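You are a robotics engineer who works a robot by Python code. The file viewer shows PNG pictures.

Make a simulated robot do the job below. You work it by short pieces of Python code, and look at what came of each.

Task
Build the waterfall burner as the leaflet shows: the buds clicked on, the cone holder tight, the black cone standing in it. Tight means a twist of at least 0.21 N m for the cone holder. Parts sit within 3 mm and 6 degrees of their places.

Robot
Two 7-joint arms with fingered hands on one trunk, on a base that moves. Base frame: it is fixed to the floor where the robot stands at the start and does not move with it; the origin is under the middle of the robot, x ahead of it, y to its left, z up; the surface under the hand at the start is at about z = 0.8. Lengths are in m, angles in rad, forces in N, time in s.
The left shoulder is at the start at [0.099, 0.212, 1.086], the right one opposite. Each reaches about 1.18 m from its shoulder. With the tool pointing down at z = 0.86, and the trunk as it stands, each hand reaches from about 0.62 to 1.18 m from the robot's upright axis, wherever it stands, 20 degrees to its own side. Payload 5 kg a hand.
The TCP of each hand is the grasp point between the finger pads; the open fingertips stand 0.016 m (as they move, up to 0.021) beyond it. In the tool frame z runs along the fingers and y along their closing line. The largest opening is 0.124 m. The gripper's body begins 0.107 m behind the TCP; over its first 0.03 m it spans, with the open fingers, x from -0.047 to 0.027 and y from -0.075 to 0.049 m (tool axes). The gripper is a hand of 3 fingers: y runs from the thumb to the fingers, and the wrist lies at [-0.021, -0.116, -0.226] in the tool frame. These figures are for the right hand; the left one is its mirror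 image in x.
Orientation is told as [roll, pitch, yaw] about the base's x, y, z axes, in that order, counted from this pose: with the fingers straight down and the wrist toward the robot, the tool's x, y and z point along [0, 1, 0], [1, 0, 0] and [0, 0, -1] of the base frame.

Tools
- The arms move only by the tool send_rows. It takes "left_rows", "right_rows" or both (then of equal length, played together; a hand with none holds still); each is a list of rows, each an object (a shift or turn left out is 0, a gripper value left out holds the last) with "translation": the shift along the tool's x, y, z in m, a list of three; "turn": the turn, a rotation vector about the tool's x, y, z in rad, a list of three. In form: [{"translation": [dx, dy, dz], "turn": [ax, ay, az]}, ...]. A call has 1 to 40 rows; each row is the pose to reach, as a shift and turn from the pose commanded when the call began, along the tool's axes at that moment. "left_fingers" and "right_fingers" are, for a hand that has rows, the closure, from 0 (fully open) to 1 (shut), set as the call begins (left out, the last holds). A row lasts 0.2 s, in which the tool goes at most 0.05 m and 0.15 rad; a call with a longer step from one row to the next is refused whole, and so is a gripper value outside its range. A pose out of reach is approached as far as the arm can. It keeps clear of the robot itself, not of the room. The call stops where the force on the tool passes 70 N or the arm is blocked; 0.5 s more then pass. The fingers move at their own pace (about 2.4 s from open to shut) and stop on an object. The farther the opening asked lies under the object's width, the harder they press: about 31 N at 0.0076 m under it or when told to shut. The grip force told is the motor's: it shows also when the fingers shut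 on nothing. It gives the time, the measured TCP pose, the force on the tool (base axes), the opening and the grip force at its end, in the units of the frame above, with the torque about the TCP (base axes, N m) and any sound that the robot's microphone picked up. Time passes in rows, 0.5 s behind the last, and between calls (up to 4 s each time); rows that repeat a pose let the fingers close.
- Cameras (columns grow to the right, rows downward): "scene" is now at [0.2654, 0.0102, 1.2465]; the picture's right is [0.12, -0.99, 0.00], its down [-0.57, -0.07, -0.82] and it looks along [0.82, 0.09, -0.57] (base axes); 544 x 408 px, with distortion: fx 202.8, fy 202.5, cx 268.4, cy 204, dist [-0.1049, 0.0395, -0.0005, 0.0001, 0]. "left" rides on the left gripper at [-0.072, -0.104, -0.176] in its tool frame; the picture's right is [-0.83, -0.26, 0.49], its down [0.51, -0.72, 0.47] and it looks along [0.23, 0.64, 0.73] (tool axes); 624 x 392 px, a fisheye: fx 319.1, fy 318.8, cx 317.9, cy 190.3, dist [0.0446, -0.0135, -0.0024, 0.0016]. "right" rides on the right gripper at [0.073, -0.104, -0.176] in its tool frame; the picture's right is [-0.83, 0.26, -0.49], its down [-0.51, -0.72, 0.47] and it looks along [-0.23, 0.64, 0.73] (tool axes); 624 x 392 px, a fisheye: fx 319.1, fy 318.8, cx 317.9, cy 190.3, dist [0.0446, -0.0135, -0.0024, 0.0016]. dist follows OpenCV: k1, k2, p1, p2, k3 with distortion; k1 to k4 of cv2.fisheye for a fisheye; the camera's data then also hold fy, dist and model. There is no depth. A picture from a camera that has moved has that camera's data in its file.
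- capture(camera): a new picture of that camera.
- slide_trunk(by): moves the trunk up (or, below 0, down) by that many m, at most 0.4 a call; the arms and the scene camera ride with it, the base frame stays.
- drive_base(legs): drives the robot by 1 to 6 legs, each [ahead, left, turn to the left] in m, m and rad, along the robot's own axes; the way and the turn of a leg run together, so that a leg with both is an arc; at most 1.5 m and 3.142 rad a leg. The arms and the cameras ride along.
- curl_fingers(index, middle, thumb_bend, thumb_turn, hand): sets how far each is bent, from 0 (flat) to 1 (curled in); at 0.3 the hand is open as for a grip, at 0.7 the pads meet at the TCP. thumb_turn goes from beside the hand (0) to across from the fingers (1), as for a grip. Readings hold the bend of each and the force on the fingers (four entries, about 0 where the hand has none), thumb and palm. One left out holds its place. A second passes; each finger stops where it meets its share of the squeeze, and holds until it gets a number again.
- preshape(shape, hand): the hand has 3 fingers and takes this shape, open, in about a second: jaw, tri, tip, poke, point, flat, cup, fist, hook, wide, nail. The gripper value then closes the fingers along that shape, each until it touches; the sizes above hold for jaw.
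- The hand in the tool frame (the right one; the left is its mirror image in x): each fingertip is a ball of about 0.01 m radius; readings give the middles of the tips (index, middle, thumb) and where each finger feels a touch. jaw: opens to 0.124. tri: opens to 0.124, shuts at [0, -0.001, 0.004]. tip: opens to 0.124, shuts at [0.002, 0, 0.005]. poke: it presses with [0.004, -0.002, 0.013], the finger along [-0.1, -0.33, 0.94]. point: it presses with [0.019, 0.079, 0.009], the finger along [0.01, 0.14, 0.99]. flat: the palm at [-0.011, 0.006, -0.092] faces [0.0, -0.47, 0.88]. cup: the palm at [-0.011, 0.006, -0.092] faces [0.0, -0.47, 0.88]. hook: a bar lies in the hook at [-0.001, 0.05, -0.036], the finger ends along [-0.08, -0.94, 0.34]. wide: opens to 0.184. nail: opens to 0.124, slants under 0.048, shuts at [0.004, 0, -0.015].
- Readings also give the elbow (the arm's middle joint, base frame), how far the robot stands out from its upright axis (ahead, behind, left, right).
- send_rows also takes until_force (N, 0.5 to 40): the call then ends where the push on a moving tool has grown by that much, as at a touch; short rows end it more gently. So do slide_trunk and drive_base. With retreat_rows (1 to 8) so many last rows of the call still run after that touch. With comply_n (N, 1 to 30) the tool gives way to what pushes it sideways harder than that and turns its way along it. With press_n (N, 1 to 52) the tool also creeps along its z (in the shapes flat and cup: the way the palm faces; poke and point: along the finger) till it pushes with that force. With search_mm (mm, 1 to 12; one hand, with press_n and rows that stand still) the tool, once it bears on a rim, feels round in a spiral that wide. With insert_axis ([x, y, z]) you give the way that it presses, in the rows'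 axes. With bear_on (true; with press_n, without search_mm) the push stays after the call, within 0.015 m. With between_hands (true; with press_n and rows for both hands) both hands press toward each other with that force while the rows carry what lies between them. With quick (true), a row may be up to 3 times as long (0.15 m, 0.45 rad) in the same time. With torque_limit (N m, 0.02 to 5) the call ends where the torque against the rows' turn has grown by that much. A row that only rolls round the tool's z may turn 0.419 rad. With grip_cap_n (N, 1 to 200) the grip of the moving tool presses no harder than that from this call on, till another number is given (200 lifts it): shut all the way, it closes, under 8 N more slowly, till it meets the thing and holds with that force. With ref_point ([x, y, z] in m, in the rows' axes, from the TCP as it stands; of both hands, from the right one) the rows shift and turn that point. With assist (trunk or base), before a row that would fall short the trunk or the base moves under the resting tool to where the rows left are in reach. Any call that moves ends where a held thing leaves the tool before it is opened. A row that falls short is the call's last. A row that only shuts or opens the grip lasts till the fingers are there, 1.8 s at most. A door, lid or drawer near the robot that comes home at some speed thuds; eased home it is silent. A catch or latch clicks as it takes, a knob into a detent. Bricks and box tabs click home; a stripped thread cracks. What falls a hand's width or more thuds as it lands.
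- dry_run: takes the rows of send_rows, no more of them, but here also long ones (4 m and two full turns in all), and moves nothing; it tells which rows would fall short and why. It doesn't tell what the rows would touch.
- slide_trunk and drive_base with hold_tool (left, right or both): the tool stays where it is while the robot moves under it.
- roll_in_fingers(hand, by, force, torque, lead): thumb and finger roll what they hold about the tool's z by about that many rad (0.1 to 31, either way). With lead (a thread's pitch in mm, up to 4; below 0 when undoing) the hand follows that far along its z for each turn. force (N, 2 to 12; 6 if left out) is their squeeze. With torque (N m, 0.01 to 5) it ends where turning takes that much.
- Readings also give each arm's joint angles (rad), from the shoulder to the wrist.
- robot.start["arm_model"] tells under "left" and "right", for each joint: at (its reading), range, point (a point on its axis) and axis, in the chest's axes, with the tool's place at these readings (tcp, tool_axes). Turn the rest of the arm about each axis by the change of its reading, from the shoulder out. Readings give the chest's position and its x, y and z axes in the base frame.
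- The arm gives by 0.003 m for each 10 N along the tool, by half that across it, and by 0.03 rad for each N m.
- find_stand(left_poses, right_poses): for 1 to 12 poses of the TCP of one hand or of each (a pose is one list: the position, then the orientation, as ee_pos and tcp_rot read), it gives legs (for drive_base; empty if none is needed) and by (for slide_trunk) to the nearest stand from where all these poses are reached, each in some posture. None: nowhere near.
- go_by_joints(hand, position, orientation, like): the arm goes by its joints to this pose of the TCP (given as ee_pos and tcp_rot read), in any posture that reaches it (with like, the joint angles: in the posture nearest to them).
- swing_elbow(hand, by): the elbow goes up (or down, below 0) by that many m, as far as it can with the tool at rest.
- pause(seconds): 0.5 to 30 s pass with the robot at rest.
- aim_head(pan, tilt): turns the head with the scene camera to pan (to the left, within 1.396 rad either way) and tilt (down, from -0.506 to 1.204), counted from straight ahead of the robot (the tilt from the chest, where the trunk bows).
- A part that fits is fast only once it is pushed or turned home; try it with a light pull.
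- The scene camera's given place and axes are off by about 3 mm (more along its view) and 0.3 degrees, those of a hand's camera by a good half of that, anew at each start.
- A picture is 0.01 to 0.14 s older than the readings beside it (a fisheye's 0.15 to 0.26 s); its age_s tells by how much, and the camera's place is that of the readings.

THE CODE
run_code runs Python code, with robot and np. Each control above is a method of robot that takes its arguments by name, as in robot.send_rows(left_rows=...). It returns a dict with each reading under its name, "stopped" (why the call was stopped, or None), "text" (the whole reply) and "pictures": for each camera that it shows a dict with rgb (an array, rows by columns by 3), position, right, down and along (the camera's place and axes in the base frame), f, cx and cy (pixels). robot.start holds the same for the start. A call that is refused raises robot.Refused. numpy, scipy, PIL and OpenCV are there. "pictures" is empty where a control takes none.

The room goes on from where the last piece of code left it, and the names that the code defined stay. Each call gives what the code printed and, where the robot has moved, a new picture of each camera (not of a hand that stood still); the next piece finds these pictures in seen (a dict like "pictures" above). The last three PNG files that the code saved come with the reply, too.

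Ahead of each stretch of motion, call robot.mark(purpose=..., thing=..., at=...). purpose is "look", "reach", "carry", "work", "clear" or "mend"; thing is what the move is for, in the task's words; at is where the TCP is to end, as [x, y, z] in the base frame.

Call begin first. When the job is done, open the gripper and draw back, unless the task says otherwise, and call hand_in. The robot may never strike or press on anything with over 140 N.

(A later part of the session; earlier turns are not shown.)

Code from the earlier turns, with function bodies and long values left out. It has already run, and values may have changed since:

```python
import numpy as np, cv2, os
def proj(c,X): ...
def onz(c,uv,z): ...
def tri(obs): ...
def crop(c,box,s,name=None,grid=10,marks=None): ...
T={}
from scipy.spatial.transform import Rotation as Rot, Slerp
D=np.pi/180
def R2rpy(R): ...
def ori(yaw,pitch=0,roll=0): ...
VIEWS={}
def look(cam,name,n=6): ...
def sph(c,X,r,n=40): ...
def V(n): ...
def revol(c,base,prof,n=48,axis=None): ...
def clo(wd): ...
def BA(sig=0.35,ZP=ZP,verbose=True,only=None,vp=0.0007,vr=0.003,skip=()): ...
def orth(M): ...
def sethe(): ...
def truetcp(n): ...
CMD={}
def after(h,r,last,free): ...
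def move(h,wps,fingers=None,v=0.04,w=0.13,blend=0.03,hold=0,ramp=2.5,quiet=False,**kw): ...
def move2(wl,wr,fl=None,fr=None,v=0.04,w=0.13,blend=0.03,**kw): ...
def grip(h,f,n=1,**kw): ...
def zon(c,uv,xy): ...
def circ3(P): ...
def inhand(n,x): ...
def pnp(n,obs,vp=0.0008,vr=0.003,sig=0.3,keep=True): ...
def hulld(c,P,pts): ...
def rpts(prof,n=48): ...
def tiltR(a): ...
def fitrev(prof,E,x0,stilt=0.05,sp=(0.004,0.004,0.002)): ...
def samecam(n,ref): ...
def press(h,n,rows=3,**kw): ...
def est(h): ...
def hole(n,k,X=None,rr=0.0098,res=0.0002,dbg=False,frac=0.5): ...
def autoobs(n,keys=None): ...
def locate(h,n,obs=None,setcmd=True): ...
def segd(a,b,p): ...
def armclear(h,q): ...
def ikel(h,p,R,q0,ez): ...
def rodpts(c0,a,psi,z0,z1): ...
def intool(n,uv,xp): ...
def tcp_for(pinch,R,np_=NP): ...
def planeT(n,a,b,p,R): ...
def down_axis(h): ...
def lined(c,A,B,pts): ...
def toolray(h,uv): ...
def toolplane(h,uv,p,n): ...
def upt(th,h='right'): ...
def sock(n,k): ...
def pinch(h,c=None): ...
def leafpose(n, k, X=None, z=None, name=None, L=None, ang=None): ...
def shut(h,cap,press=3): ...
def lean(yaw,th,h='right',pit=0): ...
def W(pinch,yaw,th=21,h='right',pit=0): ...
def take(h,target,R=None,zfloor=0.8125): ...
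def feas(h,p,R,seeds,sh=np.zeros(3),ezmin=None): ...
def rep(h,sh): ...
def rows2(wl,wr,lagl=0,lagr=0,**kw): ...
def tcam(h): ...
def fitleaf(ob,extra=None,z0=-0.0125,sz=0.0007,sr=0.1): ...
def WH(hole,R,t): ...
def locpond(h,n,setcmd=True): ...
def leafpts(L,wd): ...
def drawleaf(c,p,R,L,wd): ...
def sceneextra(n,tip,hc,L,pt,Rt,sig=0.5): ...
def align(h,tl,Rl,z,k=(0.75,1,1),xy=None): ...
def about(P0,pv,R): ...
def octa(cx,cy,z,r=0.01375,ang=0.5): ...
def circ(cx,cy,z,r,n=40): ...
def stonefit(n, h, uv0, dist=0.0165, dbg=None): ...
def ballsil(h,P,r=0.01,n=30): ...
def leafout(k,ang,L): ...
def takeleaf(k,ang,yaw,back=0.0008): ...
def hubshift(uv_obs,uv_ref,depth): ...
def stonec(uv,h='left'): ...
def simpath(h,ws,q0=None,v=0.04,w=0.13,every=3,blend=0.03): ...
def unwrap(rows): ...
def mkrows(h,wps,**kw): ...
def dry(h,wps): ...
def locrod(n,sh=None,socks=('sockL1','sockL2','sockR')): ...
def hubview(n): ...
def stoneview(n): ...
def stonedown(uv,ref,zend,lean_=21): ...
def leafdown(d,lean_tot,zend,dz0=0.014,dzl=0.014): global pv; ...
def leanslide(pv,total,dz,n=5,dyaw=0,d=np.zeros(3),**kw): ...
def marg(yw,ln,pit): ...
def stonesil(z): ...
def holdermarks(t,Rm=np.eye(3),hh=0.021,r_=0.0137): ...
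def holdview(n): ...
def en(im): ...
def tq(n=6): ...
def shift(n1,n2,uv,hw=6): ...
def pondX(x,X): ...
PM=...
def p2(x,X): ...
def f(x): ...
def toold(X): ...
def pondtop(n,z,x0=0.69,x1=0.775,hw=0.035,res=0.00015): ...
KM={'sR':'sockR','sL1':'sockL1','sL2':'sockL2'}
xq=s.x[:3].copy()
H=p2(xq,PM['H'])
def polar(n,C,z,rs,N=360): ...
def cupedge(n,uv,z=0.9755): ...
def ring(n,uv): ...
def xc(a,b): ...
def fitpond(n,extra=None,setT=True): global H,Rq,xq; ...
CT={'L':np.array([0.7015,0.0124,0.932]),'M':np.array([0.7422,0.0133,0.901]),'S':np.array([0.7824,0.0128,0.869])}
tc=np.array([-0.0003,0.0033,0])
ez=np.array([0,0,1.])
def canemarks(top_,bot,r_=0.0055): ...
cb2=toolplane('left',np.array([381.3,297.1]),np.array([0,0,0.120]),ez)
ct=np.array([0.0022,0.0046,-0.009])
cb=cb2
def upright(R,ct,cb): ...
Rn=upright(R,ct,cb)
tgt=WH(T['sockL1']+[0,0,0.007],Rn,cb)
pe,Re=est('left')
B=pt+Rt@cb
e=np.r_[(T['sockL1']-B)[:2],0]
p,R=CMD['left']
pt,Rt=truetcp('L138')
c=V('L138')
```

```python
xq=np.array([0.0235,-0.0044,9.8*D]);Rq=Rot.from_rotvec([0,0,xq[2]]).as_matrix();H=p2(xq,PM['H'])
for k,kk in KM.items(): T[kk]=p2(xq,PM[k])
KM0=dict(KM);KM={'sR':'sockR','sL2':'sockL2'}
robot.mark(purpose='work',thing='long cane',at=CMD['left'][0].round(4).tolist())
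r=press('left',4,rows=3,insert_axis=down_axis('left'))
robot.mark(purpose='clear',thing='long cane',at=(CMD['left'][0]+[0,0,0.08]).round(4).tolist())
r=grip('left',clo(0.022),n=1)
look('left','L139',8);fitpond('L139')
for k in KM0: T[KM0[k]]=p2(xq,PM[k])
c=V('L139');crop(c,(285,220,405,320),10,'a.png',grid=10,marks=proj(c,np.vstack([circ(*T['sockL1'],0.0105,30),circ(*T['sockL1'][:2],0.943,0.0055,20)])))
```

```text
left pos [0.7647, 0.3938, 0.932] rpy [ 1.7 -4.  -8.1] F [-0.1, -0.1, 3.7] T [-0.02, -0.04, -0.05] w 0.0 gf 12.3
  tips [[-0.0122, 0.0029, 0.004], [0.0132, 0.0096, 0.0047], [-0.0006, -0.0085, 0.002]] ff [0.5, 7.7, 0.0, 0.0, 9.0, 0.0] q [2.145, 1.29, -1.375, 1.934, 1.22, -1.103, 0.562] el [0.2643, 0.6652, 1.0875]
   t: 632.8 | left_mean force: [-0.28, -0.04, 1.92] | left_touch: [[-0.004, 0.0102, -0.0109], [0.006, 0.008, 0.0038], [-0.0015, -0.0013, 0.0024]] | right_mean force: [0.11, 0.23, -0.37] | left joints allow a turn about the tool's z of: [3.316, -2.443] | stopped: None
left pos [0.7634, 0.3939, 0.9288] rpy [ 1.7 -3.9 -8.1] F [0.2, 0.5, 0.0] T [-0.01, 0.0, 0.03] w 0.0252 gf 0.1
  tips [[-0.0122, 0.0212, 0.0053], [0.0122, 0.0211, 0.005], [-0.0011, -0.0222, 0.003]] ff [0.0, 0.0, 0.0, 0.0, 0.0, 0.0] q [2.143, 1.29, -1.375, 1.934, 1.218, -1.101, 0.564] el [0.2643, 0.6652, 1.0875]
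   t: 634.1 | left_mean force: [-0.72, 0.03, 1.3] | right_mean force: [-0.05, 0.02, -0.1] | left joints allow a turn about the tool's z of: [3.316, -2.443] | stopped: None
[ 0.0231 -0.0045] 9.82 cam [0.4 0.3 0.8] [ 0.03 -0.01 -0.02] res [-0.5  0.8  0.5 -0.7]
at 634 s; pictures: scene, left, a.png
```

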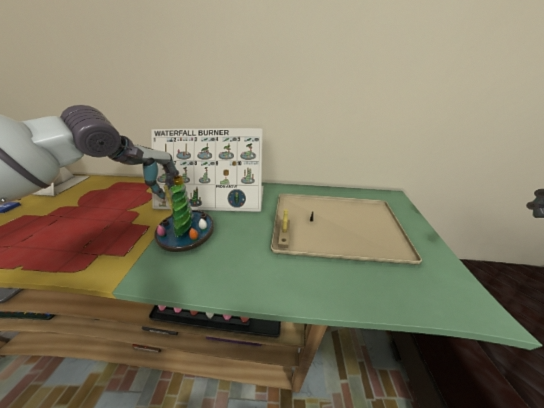

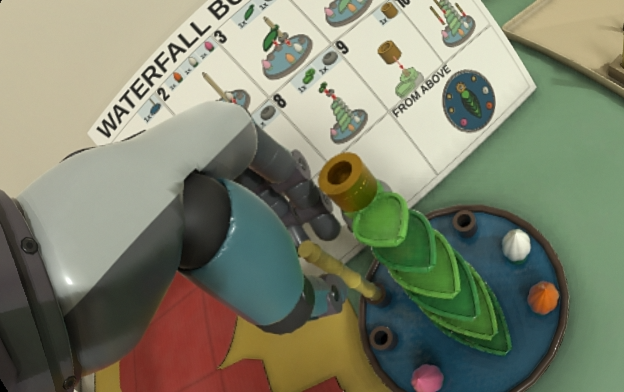

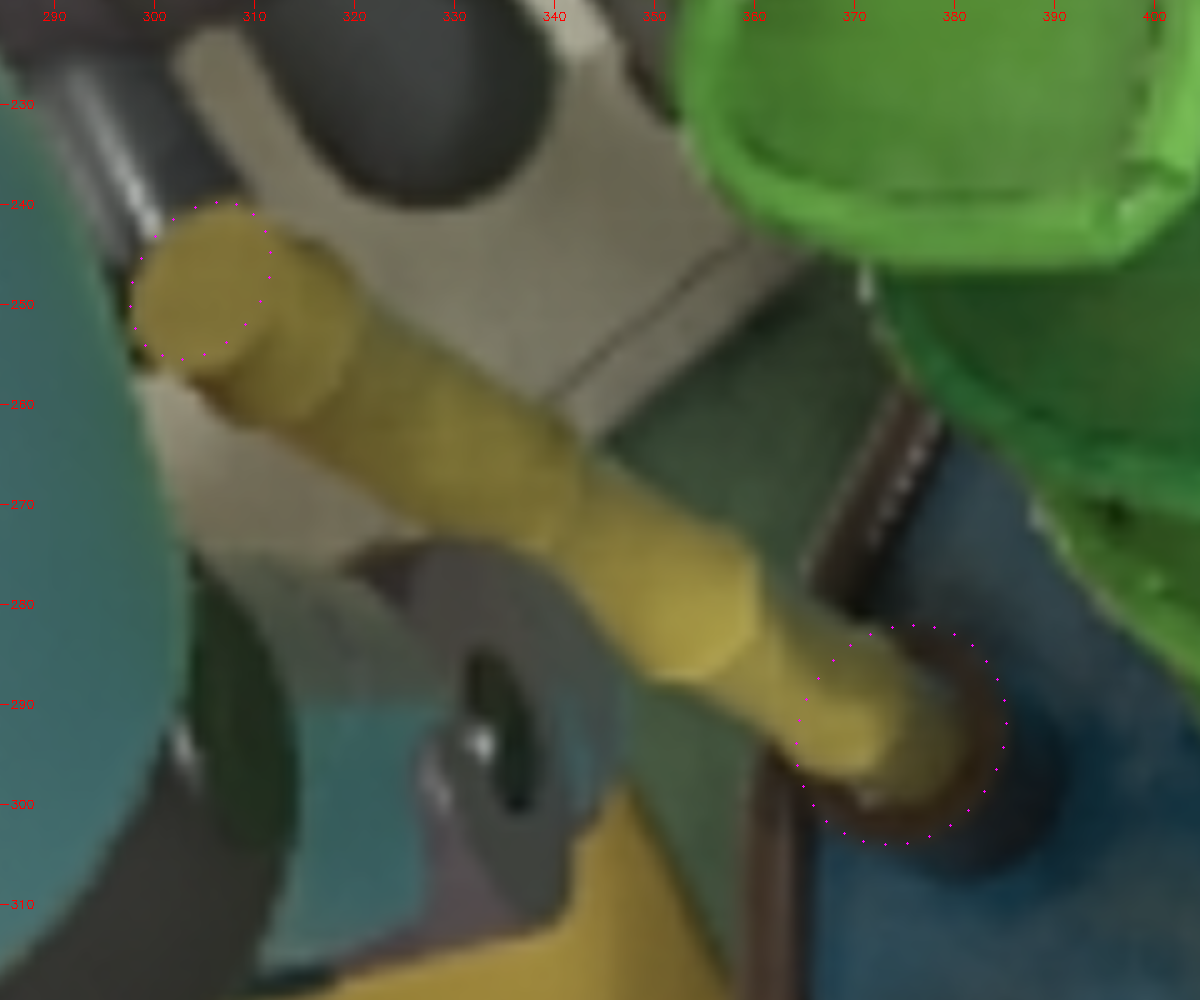

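```python
CT['M']=np.array([0.7405,0.0133,0.901]);CT['S']=np.array([0.7812,0.013,0.869])
Rg=ori(25);p,R=CMD['left']
g=(CT['M']-Rg@tc)[:2]
ws=[(np.r_[p[:2]+[-0.002,0.003],1.02],R),(np.array([0.745,0.27,1.025]),ori(2)),(np.r_[g+[0,0.04],0.965],ori(23)),(np.r_[g,0.928],Rg)]
q=simpath('left',ws,every=3,blend=0.02);print(dry('left',ws)[:60])
robot.mark(purpose='reach',thing='medium cane',at=np.r_[g,0.893].round(4).tolist())
r=move('left',ws,blend=0.02)
look('left','L140',8)
c=V('L140');crop(c,(290,220,430,330),9,'a.png',grid=10,marks=proj(c,np.vstack([circ(*CT[k],0.0055,12) for k in 'MS']+[circ(*T['h'+k],0.007,16) for k in CT])))
```

```text
0 [0.764 0.395 0.941] [ 2.16  1.29 -1.37  1.93  1.23 -1.12  0.56] 0.0 clr (array([0.476, 1.   ]), array([0.268, 0.661, 1.089]))
3 [0.759 0.369 1.021] [ 2.26  1.22 -1.32  1.93  1.29 -1.29  0.61] 0.0 clr (array([0.498, 1.   ]), array([0.293, 0.65 , 1.111]))
6 [0.744 0.253 1.02 ] [ 2.3   1.04 -1.34  2.01  1.2  -1.5   1.01] 0.0 clr (array([0.411, 1.   ]), array([0.369, 0.607, 1.125]))
9 [0.74  0.141 0.989] [ 2.29  0.81 -1.4   2.04  1.09 -1.68  1.41] 0.0 clr (array([0.317, 1.   ]), array([0.454, 0.533, 1.129]))
12 [0.737 0.035 0.949] [ 2.35  0.56 -1.56  1.97  1.09 -1.75  1.76] 0.0 clr (array([0.255, 1.   ]), array([0.518, 0.437, 1.155]))
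14 [0.737 0.012 0.928] [ 2.37  0.51 -1.63  1.95  1.1  -1.72  1.83] 0.0 clr (array([0.236, 0.98 ]), array([0.528, 0.415, 1.162]))
every row is in reach
left fingertips at the last pose, as n
left pos [0.7356, 0.0129, 0.9265] rpy [ 0.1  0.3 24.6] F [-0.1, 0.1, 0.1] T [0.02, 0.01, -0.02] w 0.0242 gf 0.0
  tips [[-0.0122, 0.0212, 0.0053], [0.0122, 0.0211, 0.005], [-0.0002, -0.0214, 0.0028]] ff [0.0, 0.0, 0.0, 0.1, 0.1, 0.1] q [2.295, 0.515, -1.539, 1.953, 1.052, -1.787, 1.791] el [0.5317, 0.4148, 1.1322]
   t: 637.8 | left joints allow a turn about the tool's z of: [4.538, -1.396] | stopped: None
   cmd [0.7374 0.0122 0.928 ]
at 638 s; pictures: scene, left, a.png
```

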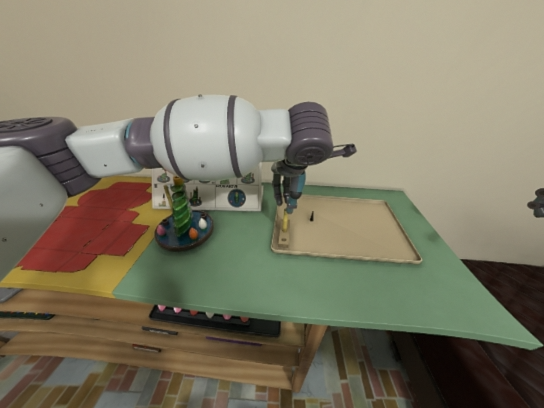

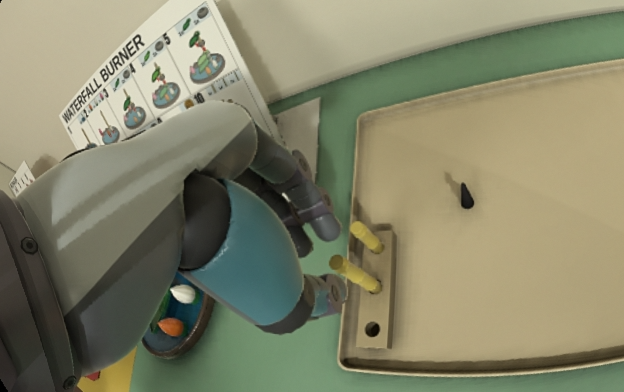

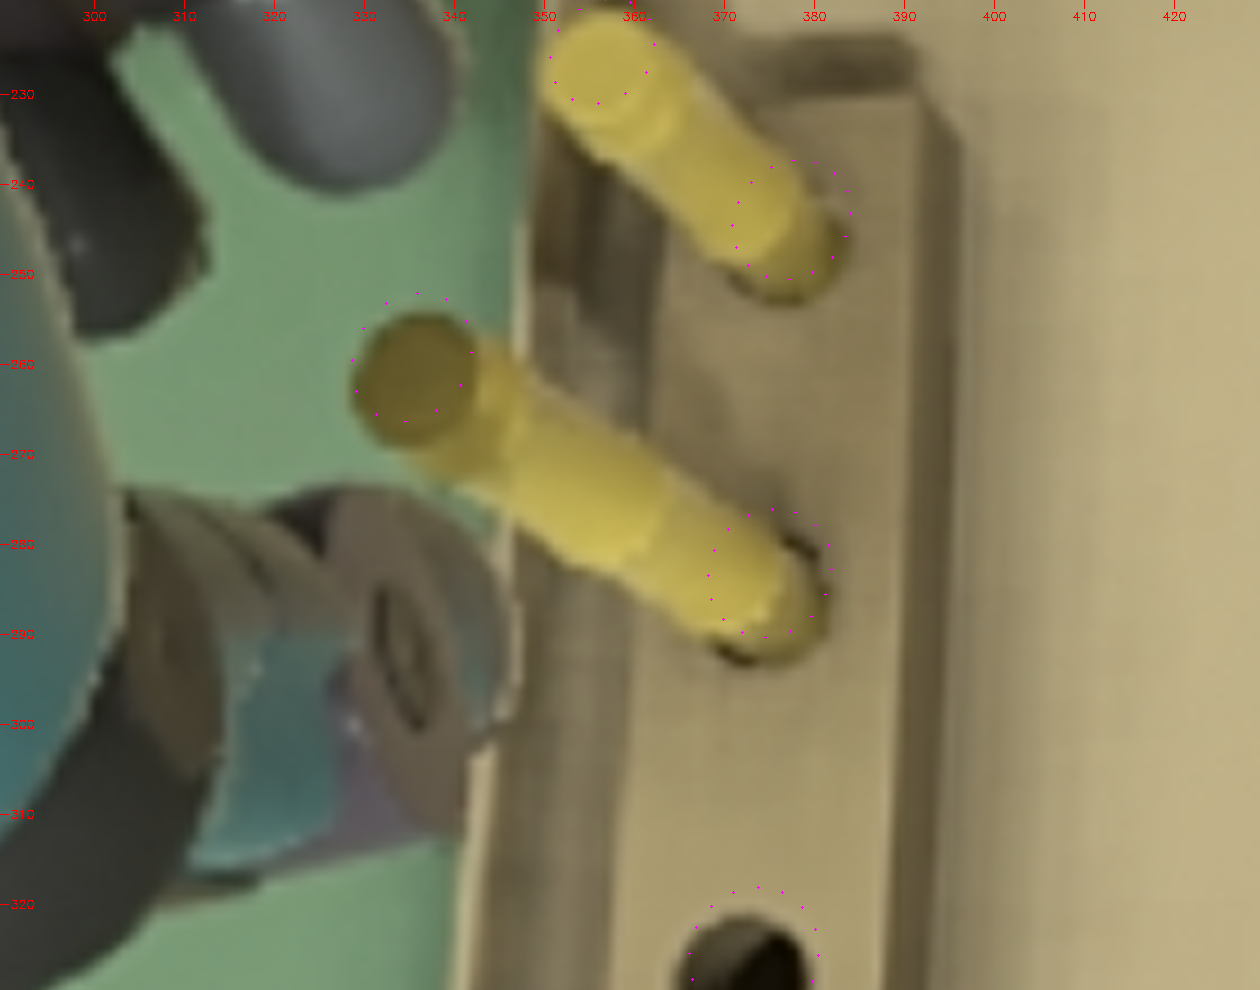

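```python
for k,o in{'M':[('L131',(531,29.5)),('L132',(333.5,237.5)),('L140',(335.5,261.7))],'S':[('L131',(503,44)),('L140',(356,227))],'hS':[('L131',(506.3,73.5)),('L140',(376.8,246.5))],'conetip':[('L131',(495.8,19.8))]}.items():
    if len(o)>1: X,res=tri([(V(n),np.array(u,float)) for n,u in o]);print(k,X.round(4),res)
pt,Rt=truetcp('L140');X=onz(V('L140'),np.array([335.5,261.7]),0.901);e=np.r_[(X-pt-Rt@tc)[:2],0];pe=est('left')[0];p,R=CMD['left']
print(X.round(4),pt.round(4),pe.round(4),p.round(4),'need',e.round(4))
d=e-0.3*np.r_[(p-pe)[:2],0];print(d.round(4))
robot.mark(purpose='reach',thing='medium cane',at=np.r_[(p+d)[:2],0.8935].round(4).tolist())
r=move('left',[(p+d-[0,0,0.012],R),(np.r_[(p+d)[:2],0.8935],R)],v=0.011,ramp=1.5,blend=0.006)
look('left','L141',6)
c=V('L141');crop(c,(280,200,420,320),8,'a.png',grid=10,marks=canemarks(tc+[0,0,-0.009],tc+[0,0,0.074]))
```

```text
M [0.7388 0.0129 0.9014] [array([0.5, 0.3]), array([ 0.1, -0.3]), array([-0.3, -0.6])]
S [0.779  0.0123 0.8712] [array([0.3, 0.2]), array([-0.1, -0.5])]
hS [0.7795 0.0127 0.8189] [array([0.4, 0.2]), array([-0.1, -0.6])]
[0.7385 0.0128 0.901 ] [0.734 0.014 0.925] [0.7358 0.013  0.9258] [0.7374 0.0122 0.928 ] need [ 0.0014 -0.0023  0.    ]
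[ 0.0009 -0.002   0.    ]
left pos [0.7359, 0.0108, 0.8916] rpy [ 0.1  0.3 24.6] F [1.0, -0.1, 0.8] T [-0.01, 0.02, 0.02] w 0.0242 gf 0.1
  tips [[-0.0122, 0.0212, 0.0053], [0.0122, 0.0211, 0.005], [-0.0002, -0.0214, 0.0028]] ff [0.1, 0.1, 0.0, 0.0, 0.0, 0.0] q [2.25, 0.513, -1.56, 1.96, 1.002, -1.768, 1.808] el [0.5335, 0.4148, 1.1093]
   t: 639.0 | left joints allow a turn about the tool's z of: [4.538, -1.396] | stopped: None
   cmd [0.7383 0.0101 0.8935]
at 639 s; pictures: scene, left, a.png
```

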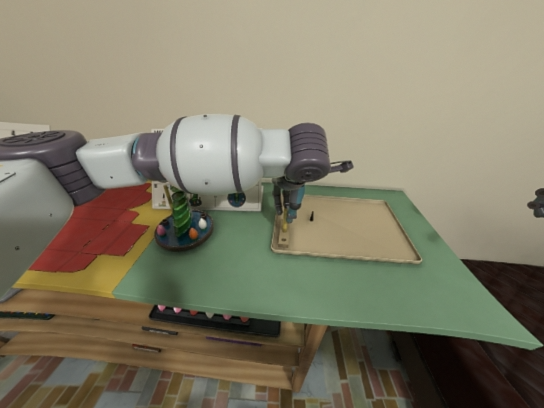

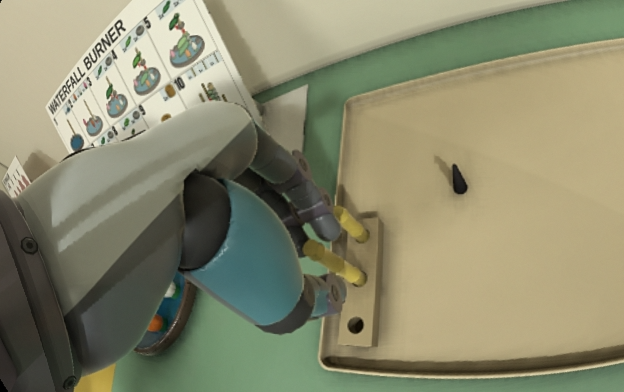

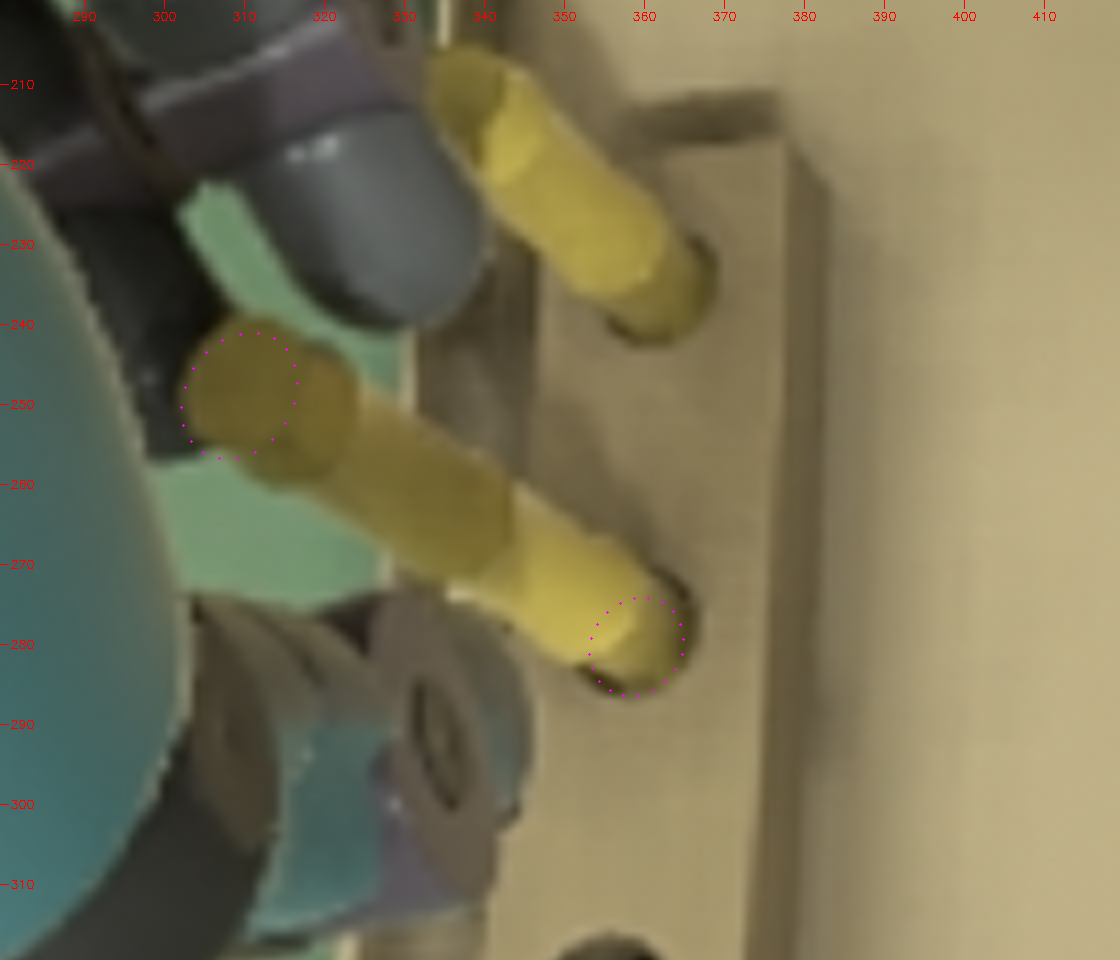

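```python
r=grip('left',1.0,n=5,grip_cap_n=12)
p,R=CMD['left']
robot.mark(purpose='carry',thing='medium cane',at=[0.725,0.408,0.902])
r=move('left',[(p+[0,0,0.045],R)],v=0.011,ramp=1.5)
look('left','L142',8)
c=V('L142');crop(c,(280,220,400,320),10,'a.png',grid=10,marks=canemarks((0.001,0.003,-0.009),(0.001,0.003,0.089)))
```

```text
left pos [0.7358, 0.0107, 0.8917] rpy [ 0.1  0.3 24.6] F [0.5, -0.3, -0.2] T [0.0, -0.03, -0.01] w 0.0017 gf 8.0
  tips [[-0.012, 0.008, 0.0058], [0.0126, 0.0039, 0.0028], [0.0004, -0.0121, 0.0031]] ff [5.3, 3.5, 0.0, 0.1, 5.6, 0.0] q [2.248, 0.513, -1.56, 1.962, 1.002, -1.768, 1.81] el [0.5313, 0.4152, 1.1093]
   t: 641.4 | left_mean force: [0.1, 0.08, -0.02] | left_touch: [[-0.0067, 0.0053, 0.0045], [0.0051, 0.004, 0.003], [-0.0007, -0.0027, 0.0021]] | right_mean force: [0.02, -0.14, -0.08] | left joints allow a turn about the tool's z of: [4.538, -1.396] | stopped: None
left pos [0.7365, 0.0119, 0.9369] rpy [ 0.1  0.3 24.6] F [0.1, 0.2, -0.9] T [-0.04, 0.03, 0.01] w 0.0017 gf 8.6
  tips [[-0.012, 0.008, 0.0058], [0.0126, 0.0039, 0.0028], [0.0004, -0.0121, 0.0031]] ff [5.1, 3.6, 0.0, 0.1, 5.6, 0.0] q [2.288, 0.511, -1.518, 1.948, 1.052, -1.799, 1.778] el [0.5309, 0.4166, 1.1323]
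   t: 642.9 | left_touch: [[-0.0061, 0.0055, 0.0053], [0.0049, 0.0042, 0.0027], [-0.0009, -0.0027, 0.0035]] | left joints allow a turn about the tool's z of: [4.538, -1.745] | stopped: None
   cmd [0.7383 0.0101 0.9385]
at 643 s; pictures: scene, left, a.png
```

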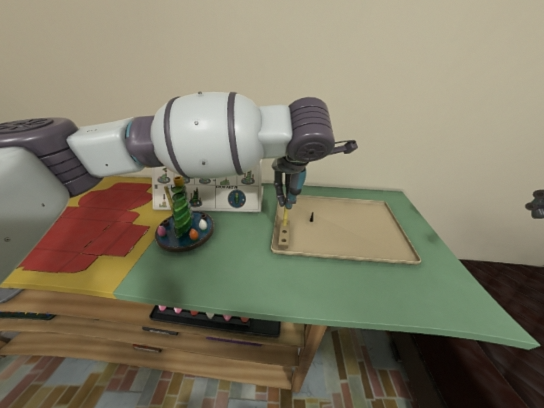

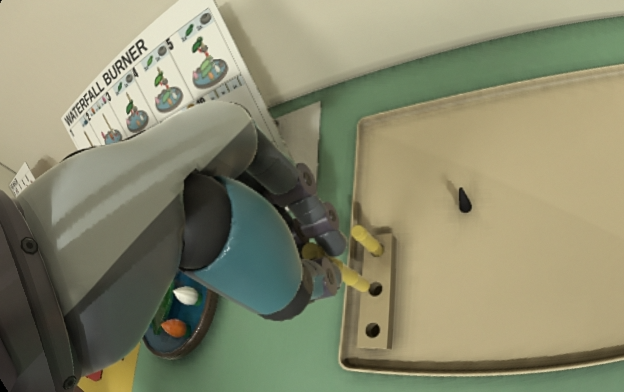

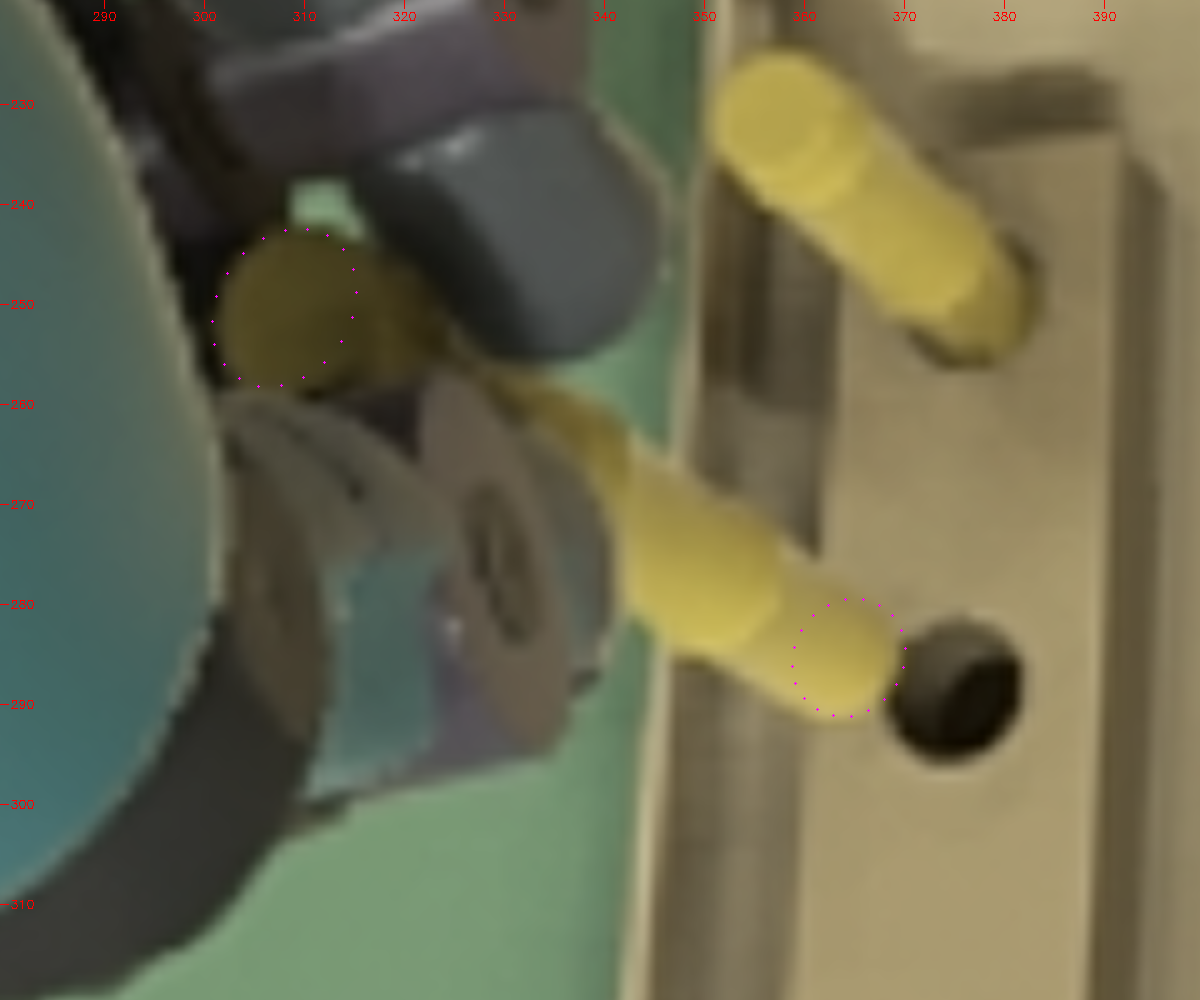

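```python
ct=toolplane('left',np.array([309.2,251.]),np.array([0,0,-0.009]),ez);cb=toolplane('left',np.array([363.4,286.]),np.array([0,0,0.0885]),ez)
print(ct.round(4),cb.round(4),np.degrees(np.arctan2(cb[:2]-ct[:2],0.098)))
Rg=ori(52)
pf_=T['sockL2']+[0,0,0.014]-Rg@cb
p,R=CMD['left']
ws=[(np.array([0.715,0.05,0.99]),ori(27)),(np.array([0.655,0.27,1.0]),ori(45)),(np.array([0.675,0.415,0.995]),Rg),(pf_+[-0.008,0.004,0.025],Rg),(pf_,Rg)]
print(pf_.round(4));print(dry('left',ws)[:60]);q=simpath('left',ws,every=4,v=0.032)
robot.mark(purpose='carry',thing='medium cane',at=(pf_-[0,0,0.03]).round(4).tolist())
r=move('left',ws,v=0.032,blend=0.03,ramp=3,grip_cap_n=8.5)
look('left','L143',8);look('scene','S36',6);VIEWS['S36']['dx']=np.zeros(6)
c=V('L143');crop(c,(285,215,425,335),9,'a.png',grid=10,marks=np.vstack([canemarks(ct,cb),proj(c,circ(*T['sockL2'],0.0105,30))]))
crop(V('S36'),(125,150,225,265),9,'b.png',grid=10)
```

```text
[ 0.0002  0.002  -0.009 ] [0.0019 0.0025 0.0885] [1.00439671 0.33787193]
[0.7262 0.4066 0.932 ]
every row is in reach
left fingertips at the last pose, as n
0 [0.736 0.014 0.943] [ 2.35  0.51 -1.58  1.95  1.09 -1.77  1.81] 0.0 clr (array([0.251, 0.959]), array([0.528, 0.417, 1.156]))
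4 [0.702 0.099 0.992] [ 2.56  0.68 -1.7   2.07  1.25 -1.74  1.87] 0.0 clr (array([0.309, 1.   ]), array([0.47 , 0.484, 1.227]))
8 [0.669 0.219 0.998] [ 2.69  0.9  -1.82  2.18  1.29 -1.75  1.91] 0.0 clr (array([0.352, 1.   ]), array([0.389, 0.565, 1.236]))
12 [0.665 0.341 0.998] [ 2.7   1.12 -1.84  2.17  1.22 -1.78  1.79] 0.0 clr (array([0.408, 1.   ]), array([0.313, 0.628, 1.198]))
16 [0.716 0.41  0.954] [ 2.63  1.16 -1.89  2.02  1.12 -1.67  1.71] 0.0 clr (array([0.41, 1.  ]), array([0.307, 0.636, 1.174]))
18 [0.726 0.407 0.932] [ 2.59  1.14 -1.9   2.01  1.1  -1.64  1.73] 0.0 clr (array([0.393, 1.   ]), array([0.316, 0.633, 1.169]))
left pos [0.7256, 0.4073, 0.931] rpy [ 0.   0.2 51.7] F [0.1, 0.4, -0.1] T [-0.03, 0.02, 0.0] w 0.0 gf 6.5
  tips [[-0.0124, 0.009, 0.0057], [0.0133, 0.0026, 0.0047], [0.0004, -0.0121, 0.0031]] ff [6.4, 6.0, 0.1, 0.1, 4.9, 0.0] q [2.423, 1.159, -1.689, 2.005, 1.049, -1.709, 1.688] el [0.3147, 0.6351, 1.135]
   t: 647.1 | left_touch: [[-0.0061, 0.0054, 0.004], [0.0052, 0.0027, 0.002], [-0.0014, -0.0029, 0.0028]] | left joints allow a turn about the tool's z of: [4.363, -1.571] | stopped: None
   cmd [0.7262 0.4066 0.932 ]
at 647 s; pictures: scene, left, a.png, b.png
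```

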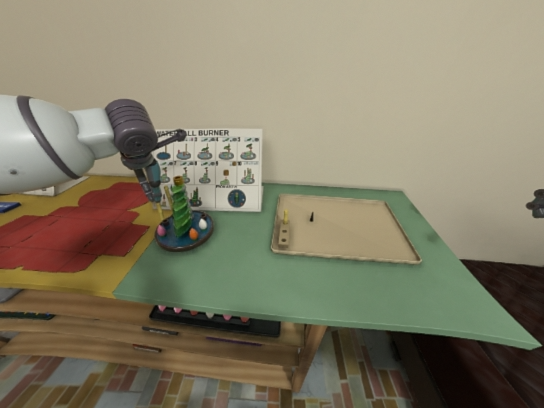

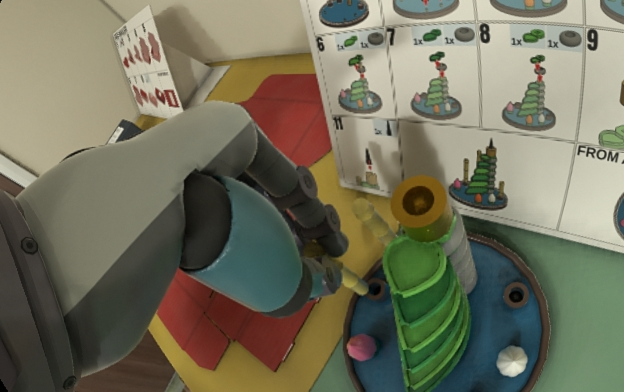

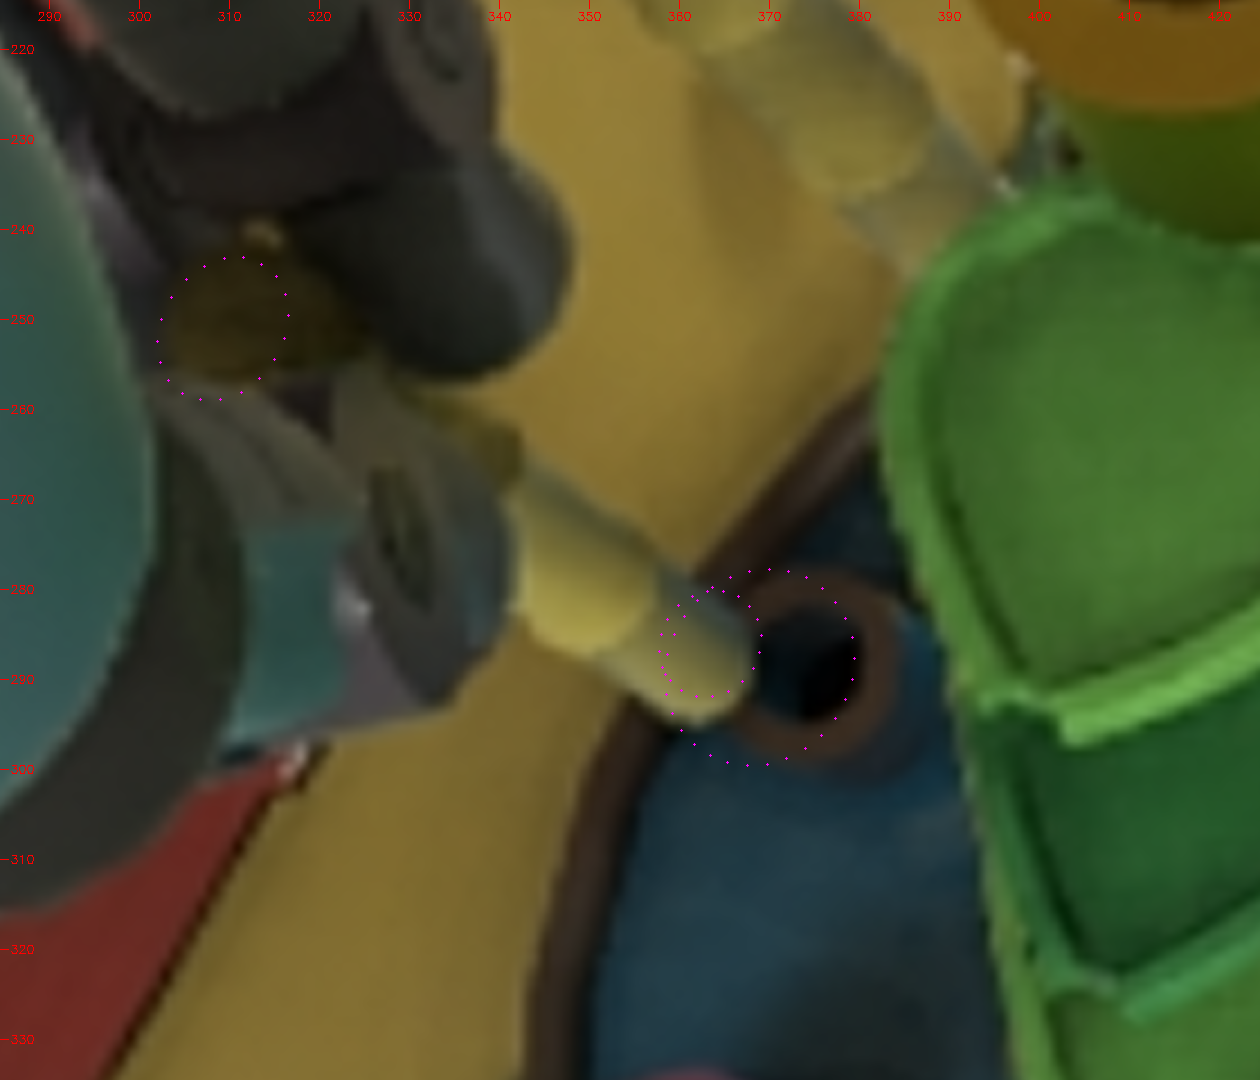

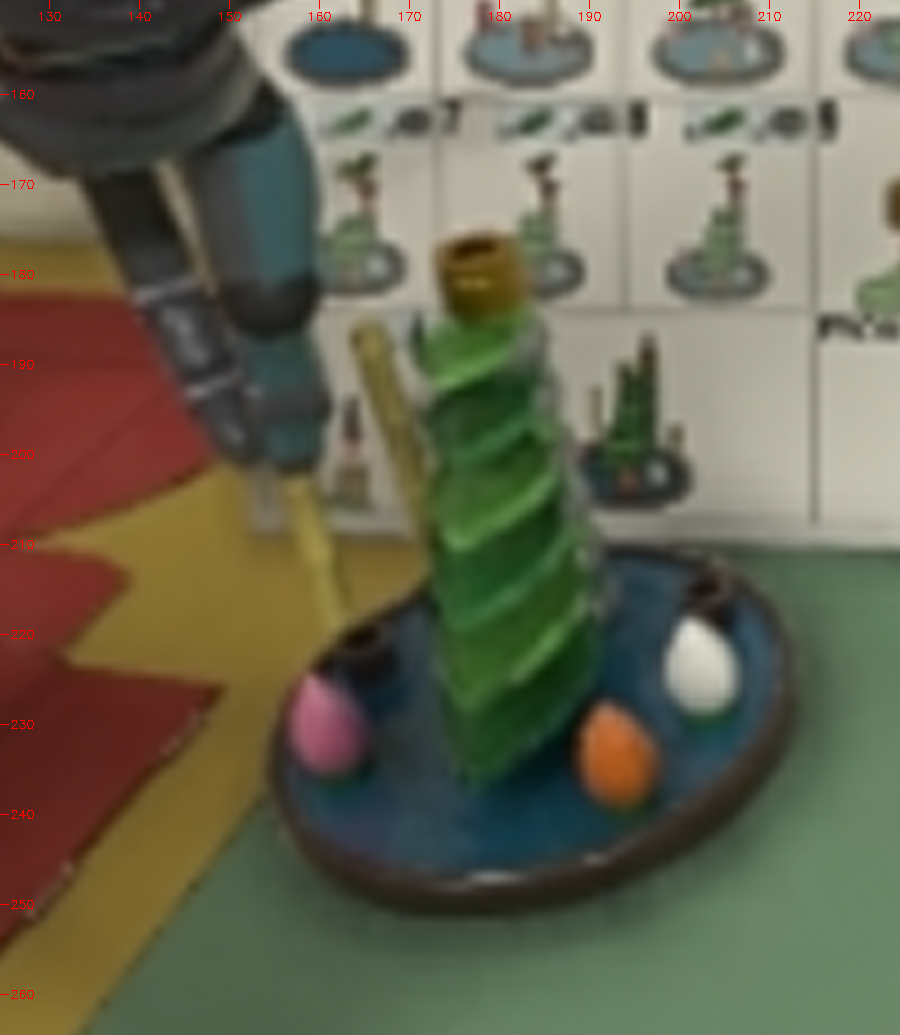

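```python
o=sock('L143','sockR');print(o,proj(V('L143'),T['sockR']))
T['Hc']=H
print('H',proj(V('L143'),H))
pnp('L143',{'sockR':o[0],'sockL2':(374,288.3),'Hc':(419.6,199.3)},sig=0.3,keep=False,vp=0.002)
cb=toolplane('left',np.array([362.3,288.7]),np.array([0,0,0.0885]),ez);ct=toolplane('left',np.array([310,250.3]),np.array([0,0,-0.009]),ez);print(ct.round(4),cb.round(4))
pt,Rt=truetcp('L143');pe,Re=est('left');B=pt+Rt@cb;print(pt.round(4),pe.round(4),(R2rpy(Rt)/D).round(1),'bottom',B.round(4),'sock',T['sockL2'].round(4),onz(V('L143'),np.array([374,288.3]),0.8296).round(4))
pnp('S36',{'Hc':(177.3,177.2),'sockL2':(164.6,220.9),'sockR':(203.2,214.8)},sig=0.3,keep=False)
crop(V('S36'),(145,190,180,230),22,'b.png',grid=5,marks=proj(V('S36'),[pt+Rt@(ct+(cb-ct)*t) for t in np.linspace(0,1,12)]+[T['sockL2'],H]))
crop(V('L143'),(385,165,455,235),12,'a.png',grid=5,marks=proj(V('L143'),circ(*H,0.01375,30)))
```

```text
(array([515.94631252, 294.84309374]), 113) [510.48061539 294.81920108]
H [404.7067227  198.66785456]
L143 dx [-7.98 -0.5   1.46] [ 0.21 -0.43  0.36] res [ 0.2  0.   0.5  0.1 -0.4 -0.1]
[-0.0005  0.0022 -0.009 ] [0.0038 0.0007 0.0885]
[0.7229 0.4121 0.9325] [0.7255 0.4072 0.9319] [-0.5  0.5 51.8] bottom [0.7205 0.4139 0.844 ] sock [0.7262 0.4098 0.8295] [0.7261 0.4103 0.8296]
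S36 dx [-0.15 -0.07 -0.21] [-0.01  0.08 -0.01] res [-0.3 -0.5  0.3 -0.1 -0.   0.5]
at 647 s; pictures: b.png, a.png
```

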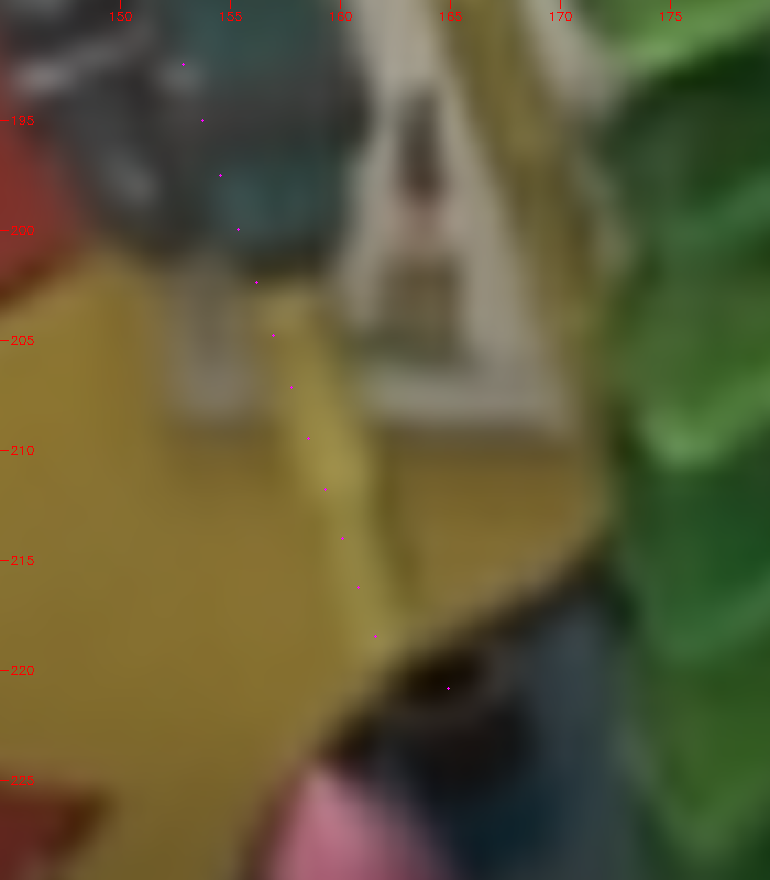

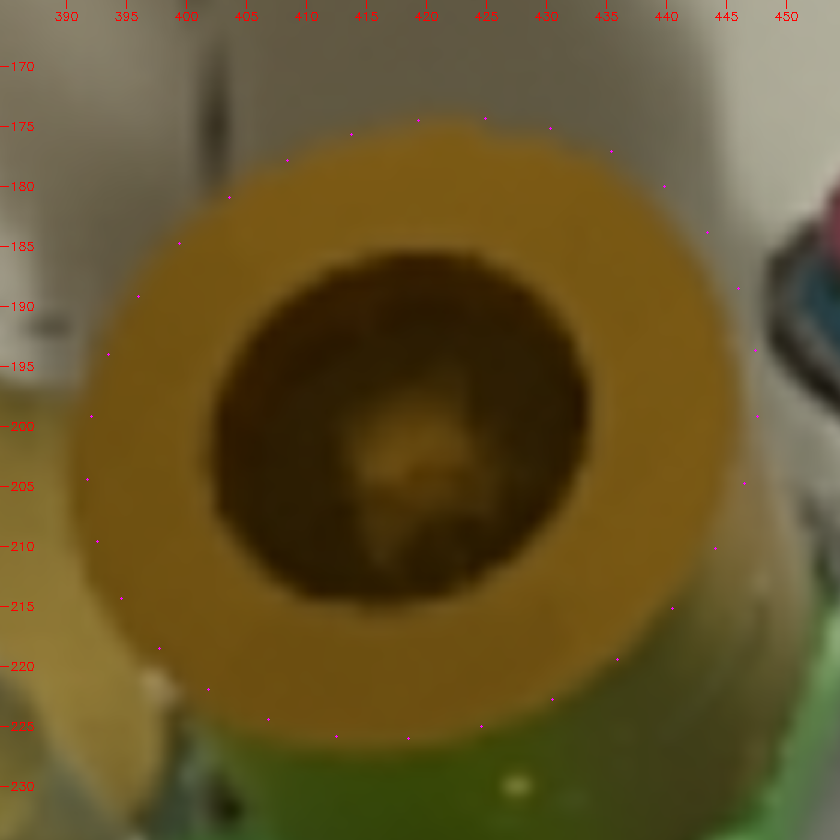

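```python
def rel_to(B_now,B_goal,Rn,cb):
    p,R=CMD['left'];return (p+R@cb+(B_goal-B_now)-Rn@cb,Rn)
p,R=CMD['left'];Rn=upright(R,ct,cb);print(R2rpy(Rn)/D)
S_=onz(V('L143'),np.array([374,288.3]),0.8296)
tgt=rel_to(B,S_+[0,0,0.006],Rn,cb)
robot.mark(purpose='carry',thing='medium cane',at=tgt[0].round(4).tolist())
r=move('left',[tgt],v=0.005,w=0.025,ramp=1.5)
look('left','L144',8)
c=V('L144');crop(c,(335,255,400,315),15,'a.png',grid=5,marks=canemarks(ct,cb))
```

```text
[-2.4966616  -0.872128   52.01900485]
left pos [0.7276, 0.4047, 0.9234] rpy [-2.3 -0.9 51.7] F [0.7, 0.1, -0.7] T [0.03, -0.01, 0.03] w 0.0 gf 6.2
  tips [[-0.012, 0.0081, 0.0047], [0.0133, 0.0026, 0.0047], [0.0004, -0.0121, 0.0031]] ff [6.5, 6.2, 0.0, 0.1, 4.8, 0.1] q [2.402, 1.173, -1.688, 2.03, 1.014, -1.676, 1.726] el [0.3142, 0.639, 1.1301]
   t: 648.0 | left_touch: [[-0.0057, 0.0052, 0.0053], [0.0047, 0.0033, 0.003], [-0.0014, -0.0029, 0.0024]] | left joints allow a turn about the tool's z of: [4.363, -1.396] | stopped: None
   cmd [0.728  0.4042 0.9237]
at 648 s; pictures: scene, left, a.png
```

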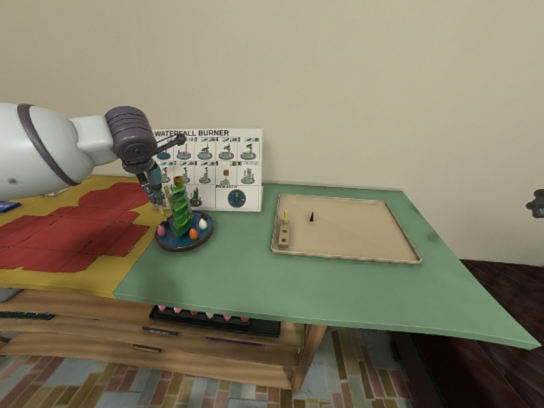

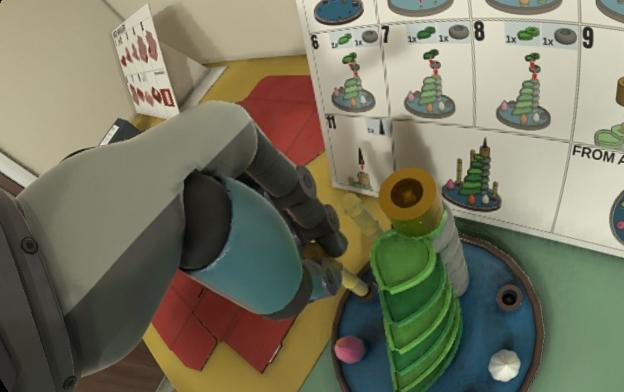

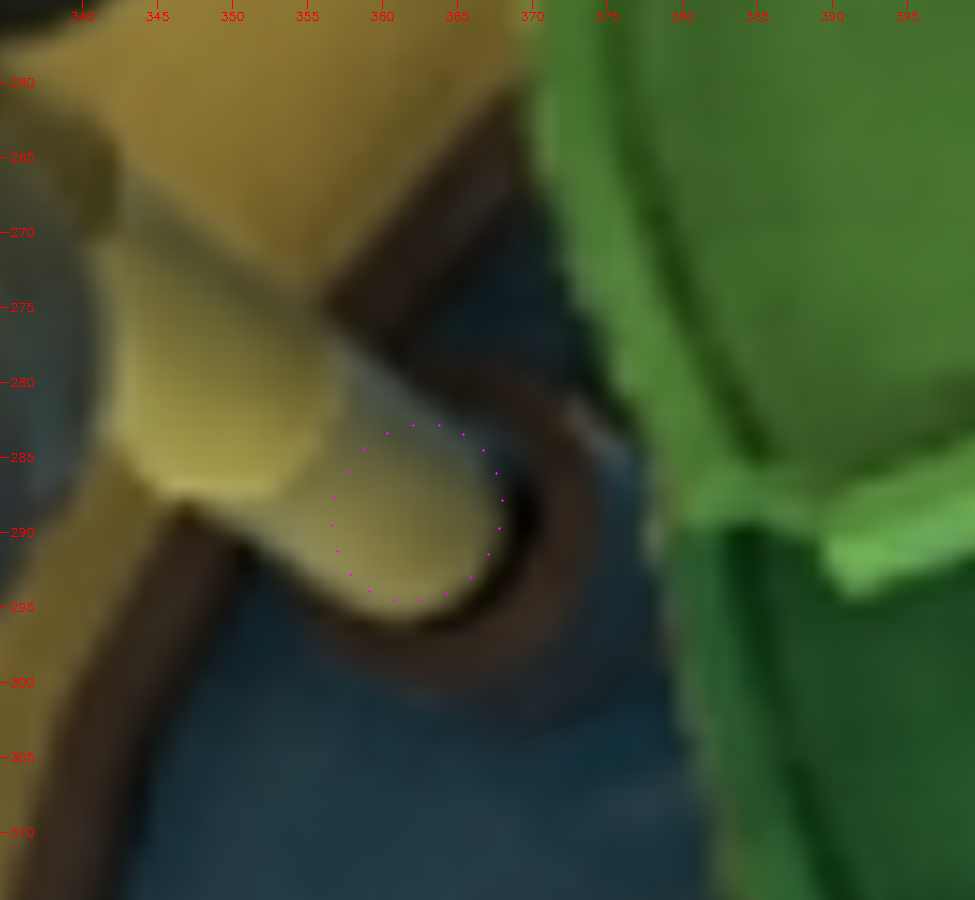

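```python
cb=toolplane('left',np.array([362.0,289.8]),np.array([0,0,0.0885]),ez)
VIEWS['L144']['dx']=VIEWS['L143']['dx']
pt,Rt=truetcp('L144');B=pt+Rt@cb;S_=onz(V('L144'),np.array([364,289.8]),0.8296);e=np.r_[(S_-B)[:2],0];print(B.round(4),S_.round(4),e.round(4))
p,R=CMD['left']
robot.mark(purpose='work',thing='medium cane',at=(p+e-[0,0,0.022]).round(4).tolist())
r=move('left',[(p+e-[0,0,0.002],R),(p+e-[0,0,0.028],R)],v=0.003,blend=0.001,ramp=1,until_force=2.2)
look('left','L145',8);VIEWS['L145']['dx']=VIEWS['L143']['dx']
pt,Rt=truetcp('L145');print('bottom',(pt+Rt@cb).round(4))
c=V('L145');crop(c,(295,230,400,315),10,'a.png',grid=5,marks=canemarks(ct,cb))
```

```text
[0.7234 0.411  0.8367] [0.7247 0.4125 0.8296] [0.0013 0.0015 0.    ]
left pos [0.728, 0.4053, 0.9055] rpy [-2.3 -0.7 52. ] F [0.9, -0.2, 0.2] T [0.01, -0.03, 0.0] w 0.0 gf 6.2
  tips [[-0.012, 0.0081, 0.0047], [0.0133, 0.0026, 0.0047], [0.0004, -0.0121, 0.0031]] ff [6.6, 6.3, 0.0, 0.1, 5.3, 0.0] q [2.368, 1.176, -1.691, 2.03, 0.99, -1.655, 1.74] el [0.3152, 0.6401, 1.124]
   t: 650.4 | left_touch: [[-0.006, 0.0046, 0.0059], [0.0046, 0.0032, 0.0028], [-0.0016, -0.0041, 0.003]] | left joints allow a turn about the tool's z of: [4.363, -1.396] | stopped in row 9 (left hand): the force on the tool changed by as much as was asked; the commanded pose now lies on the row's line, as far along as the tool got | stopped: stopped in row 9 (left hand): the force on the tool changed by as much as was asked; the commanded pose now lies on the row's line, as far along as the tool got
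   cmd [0.7276 0.4055 0.9047]
bottom [0.7251 0.4108 0.8169]
at 650 s; pictures: scene, left, a.png
```

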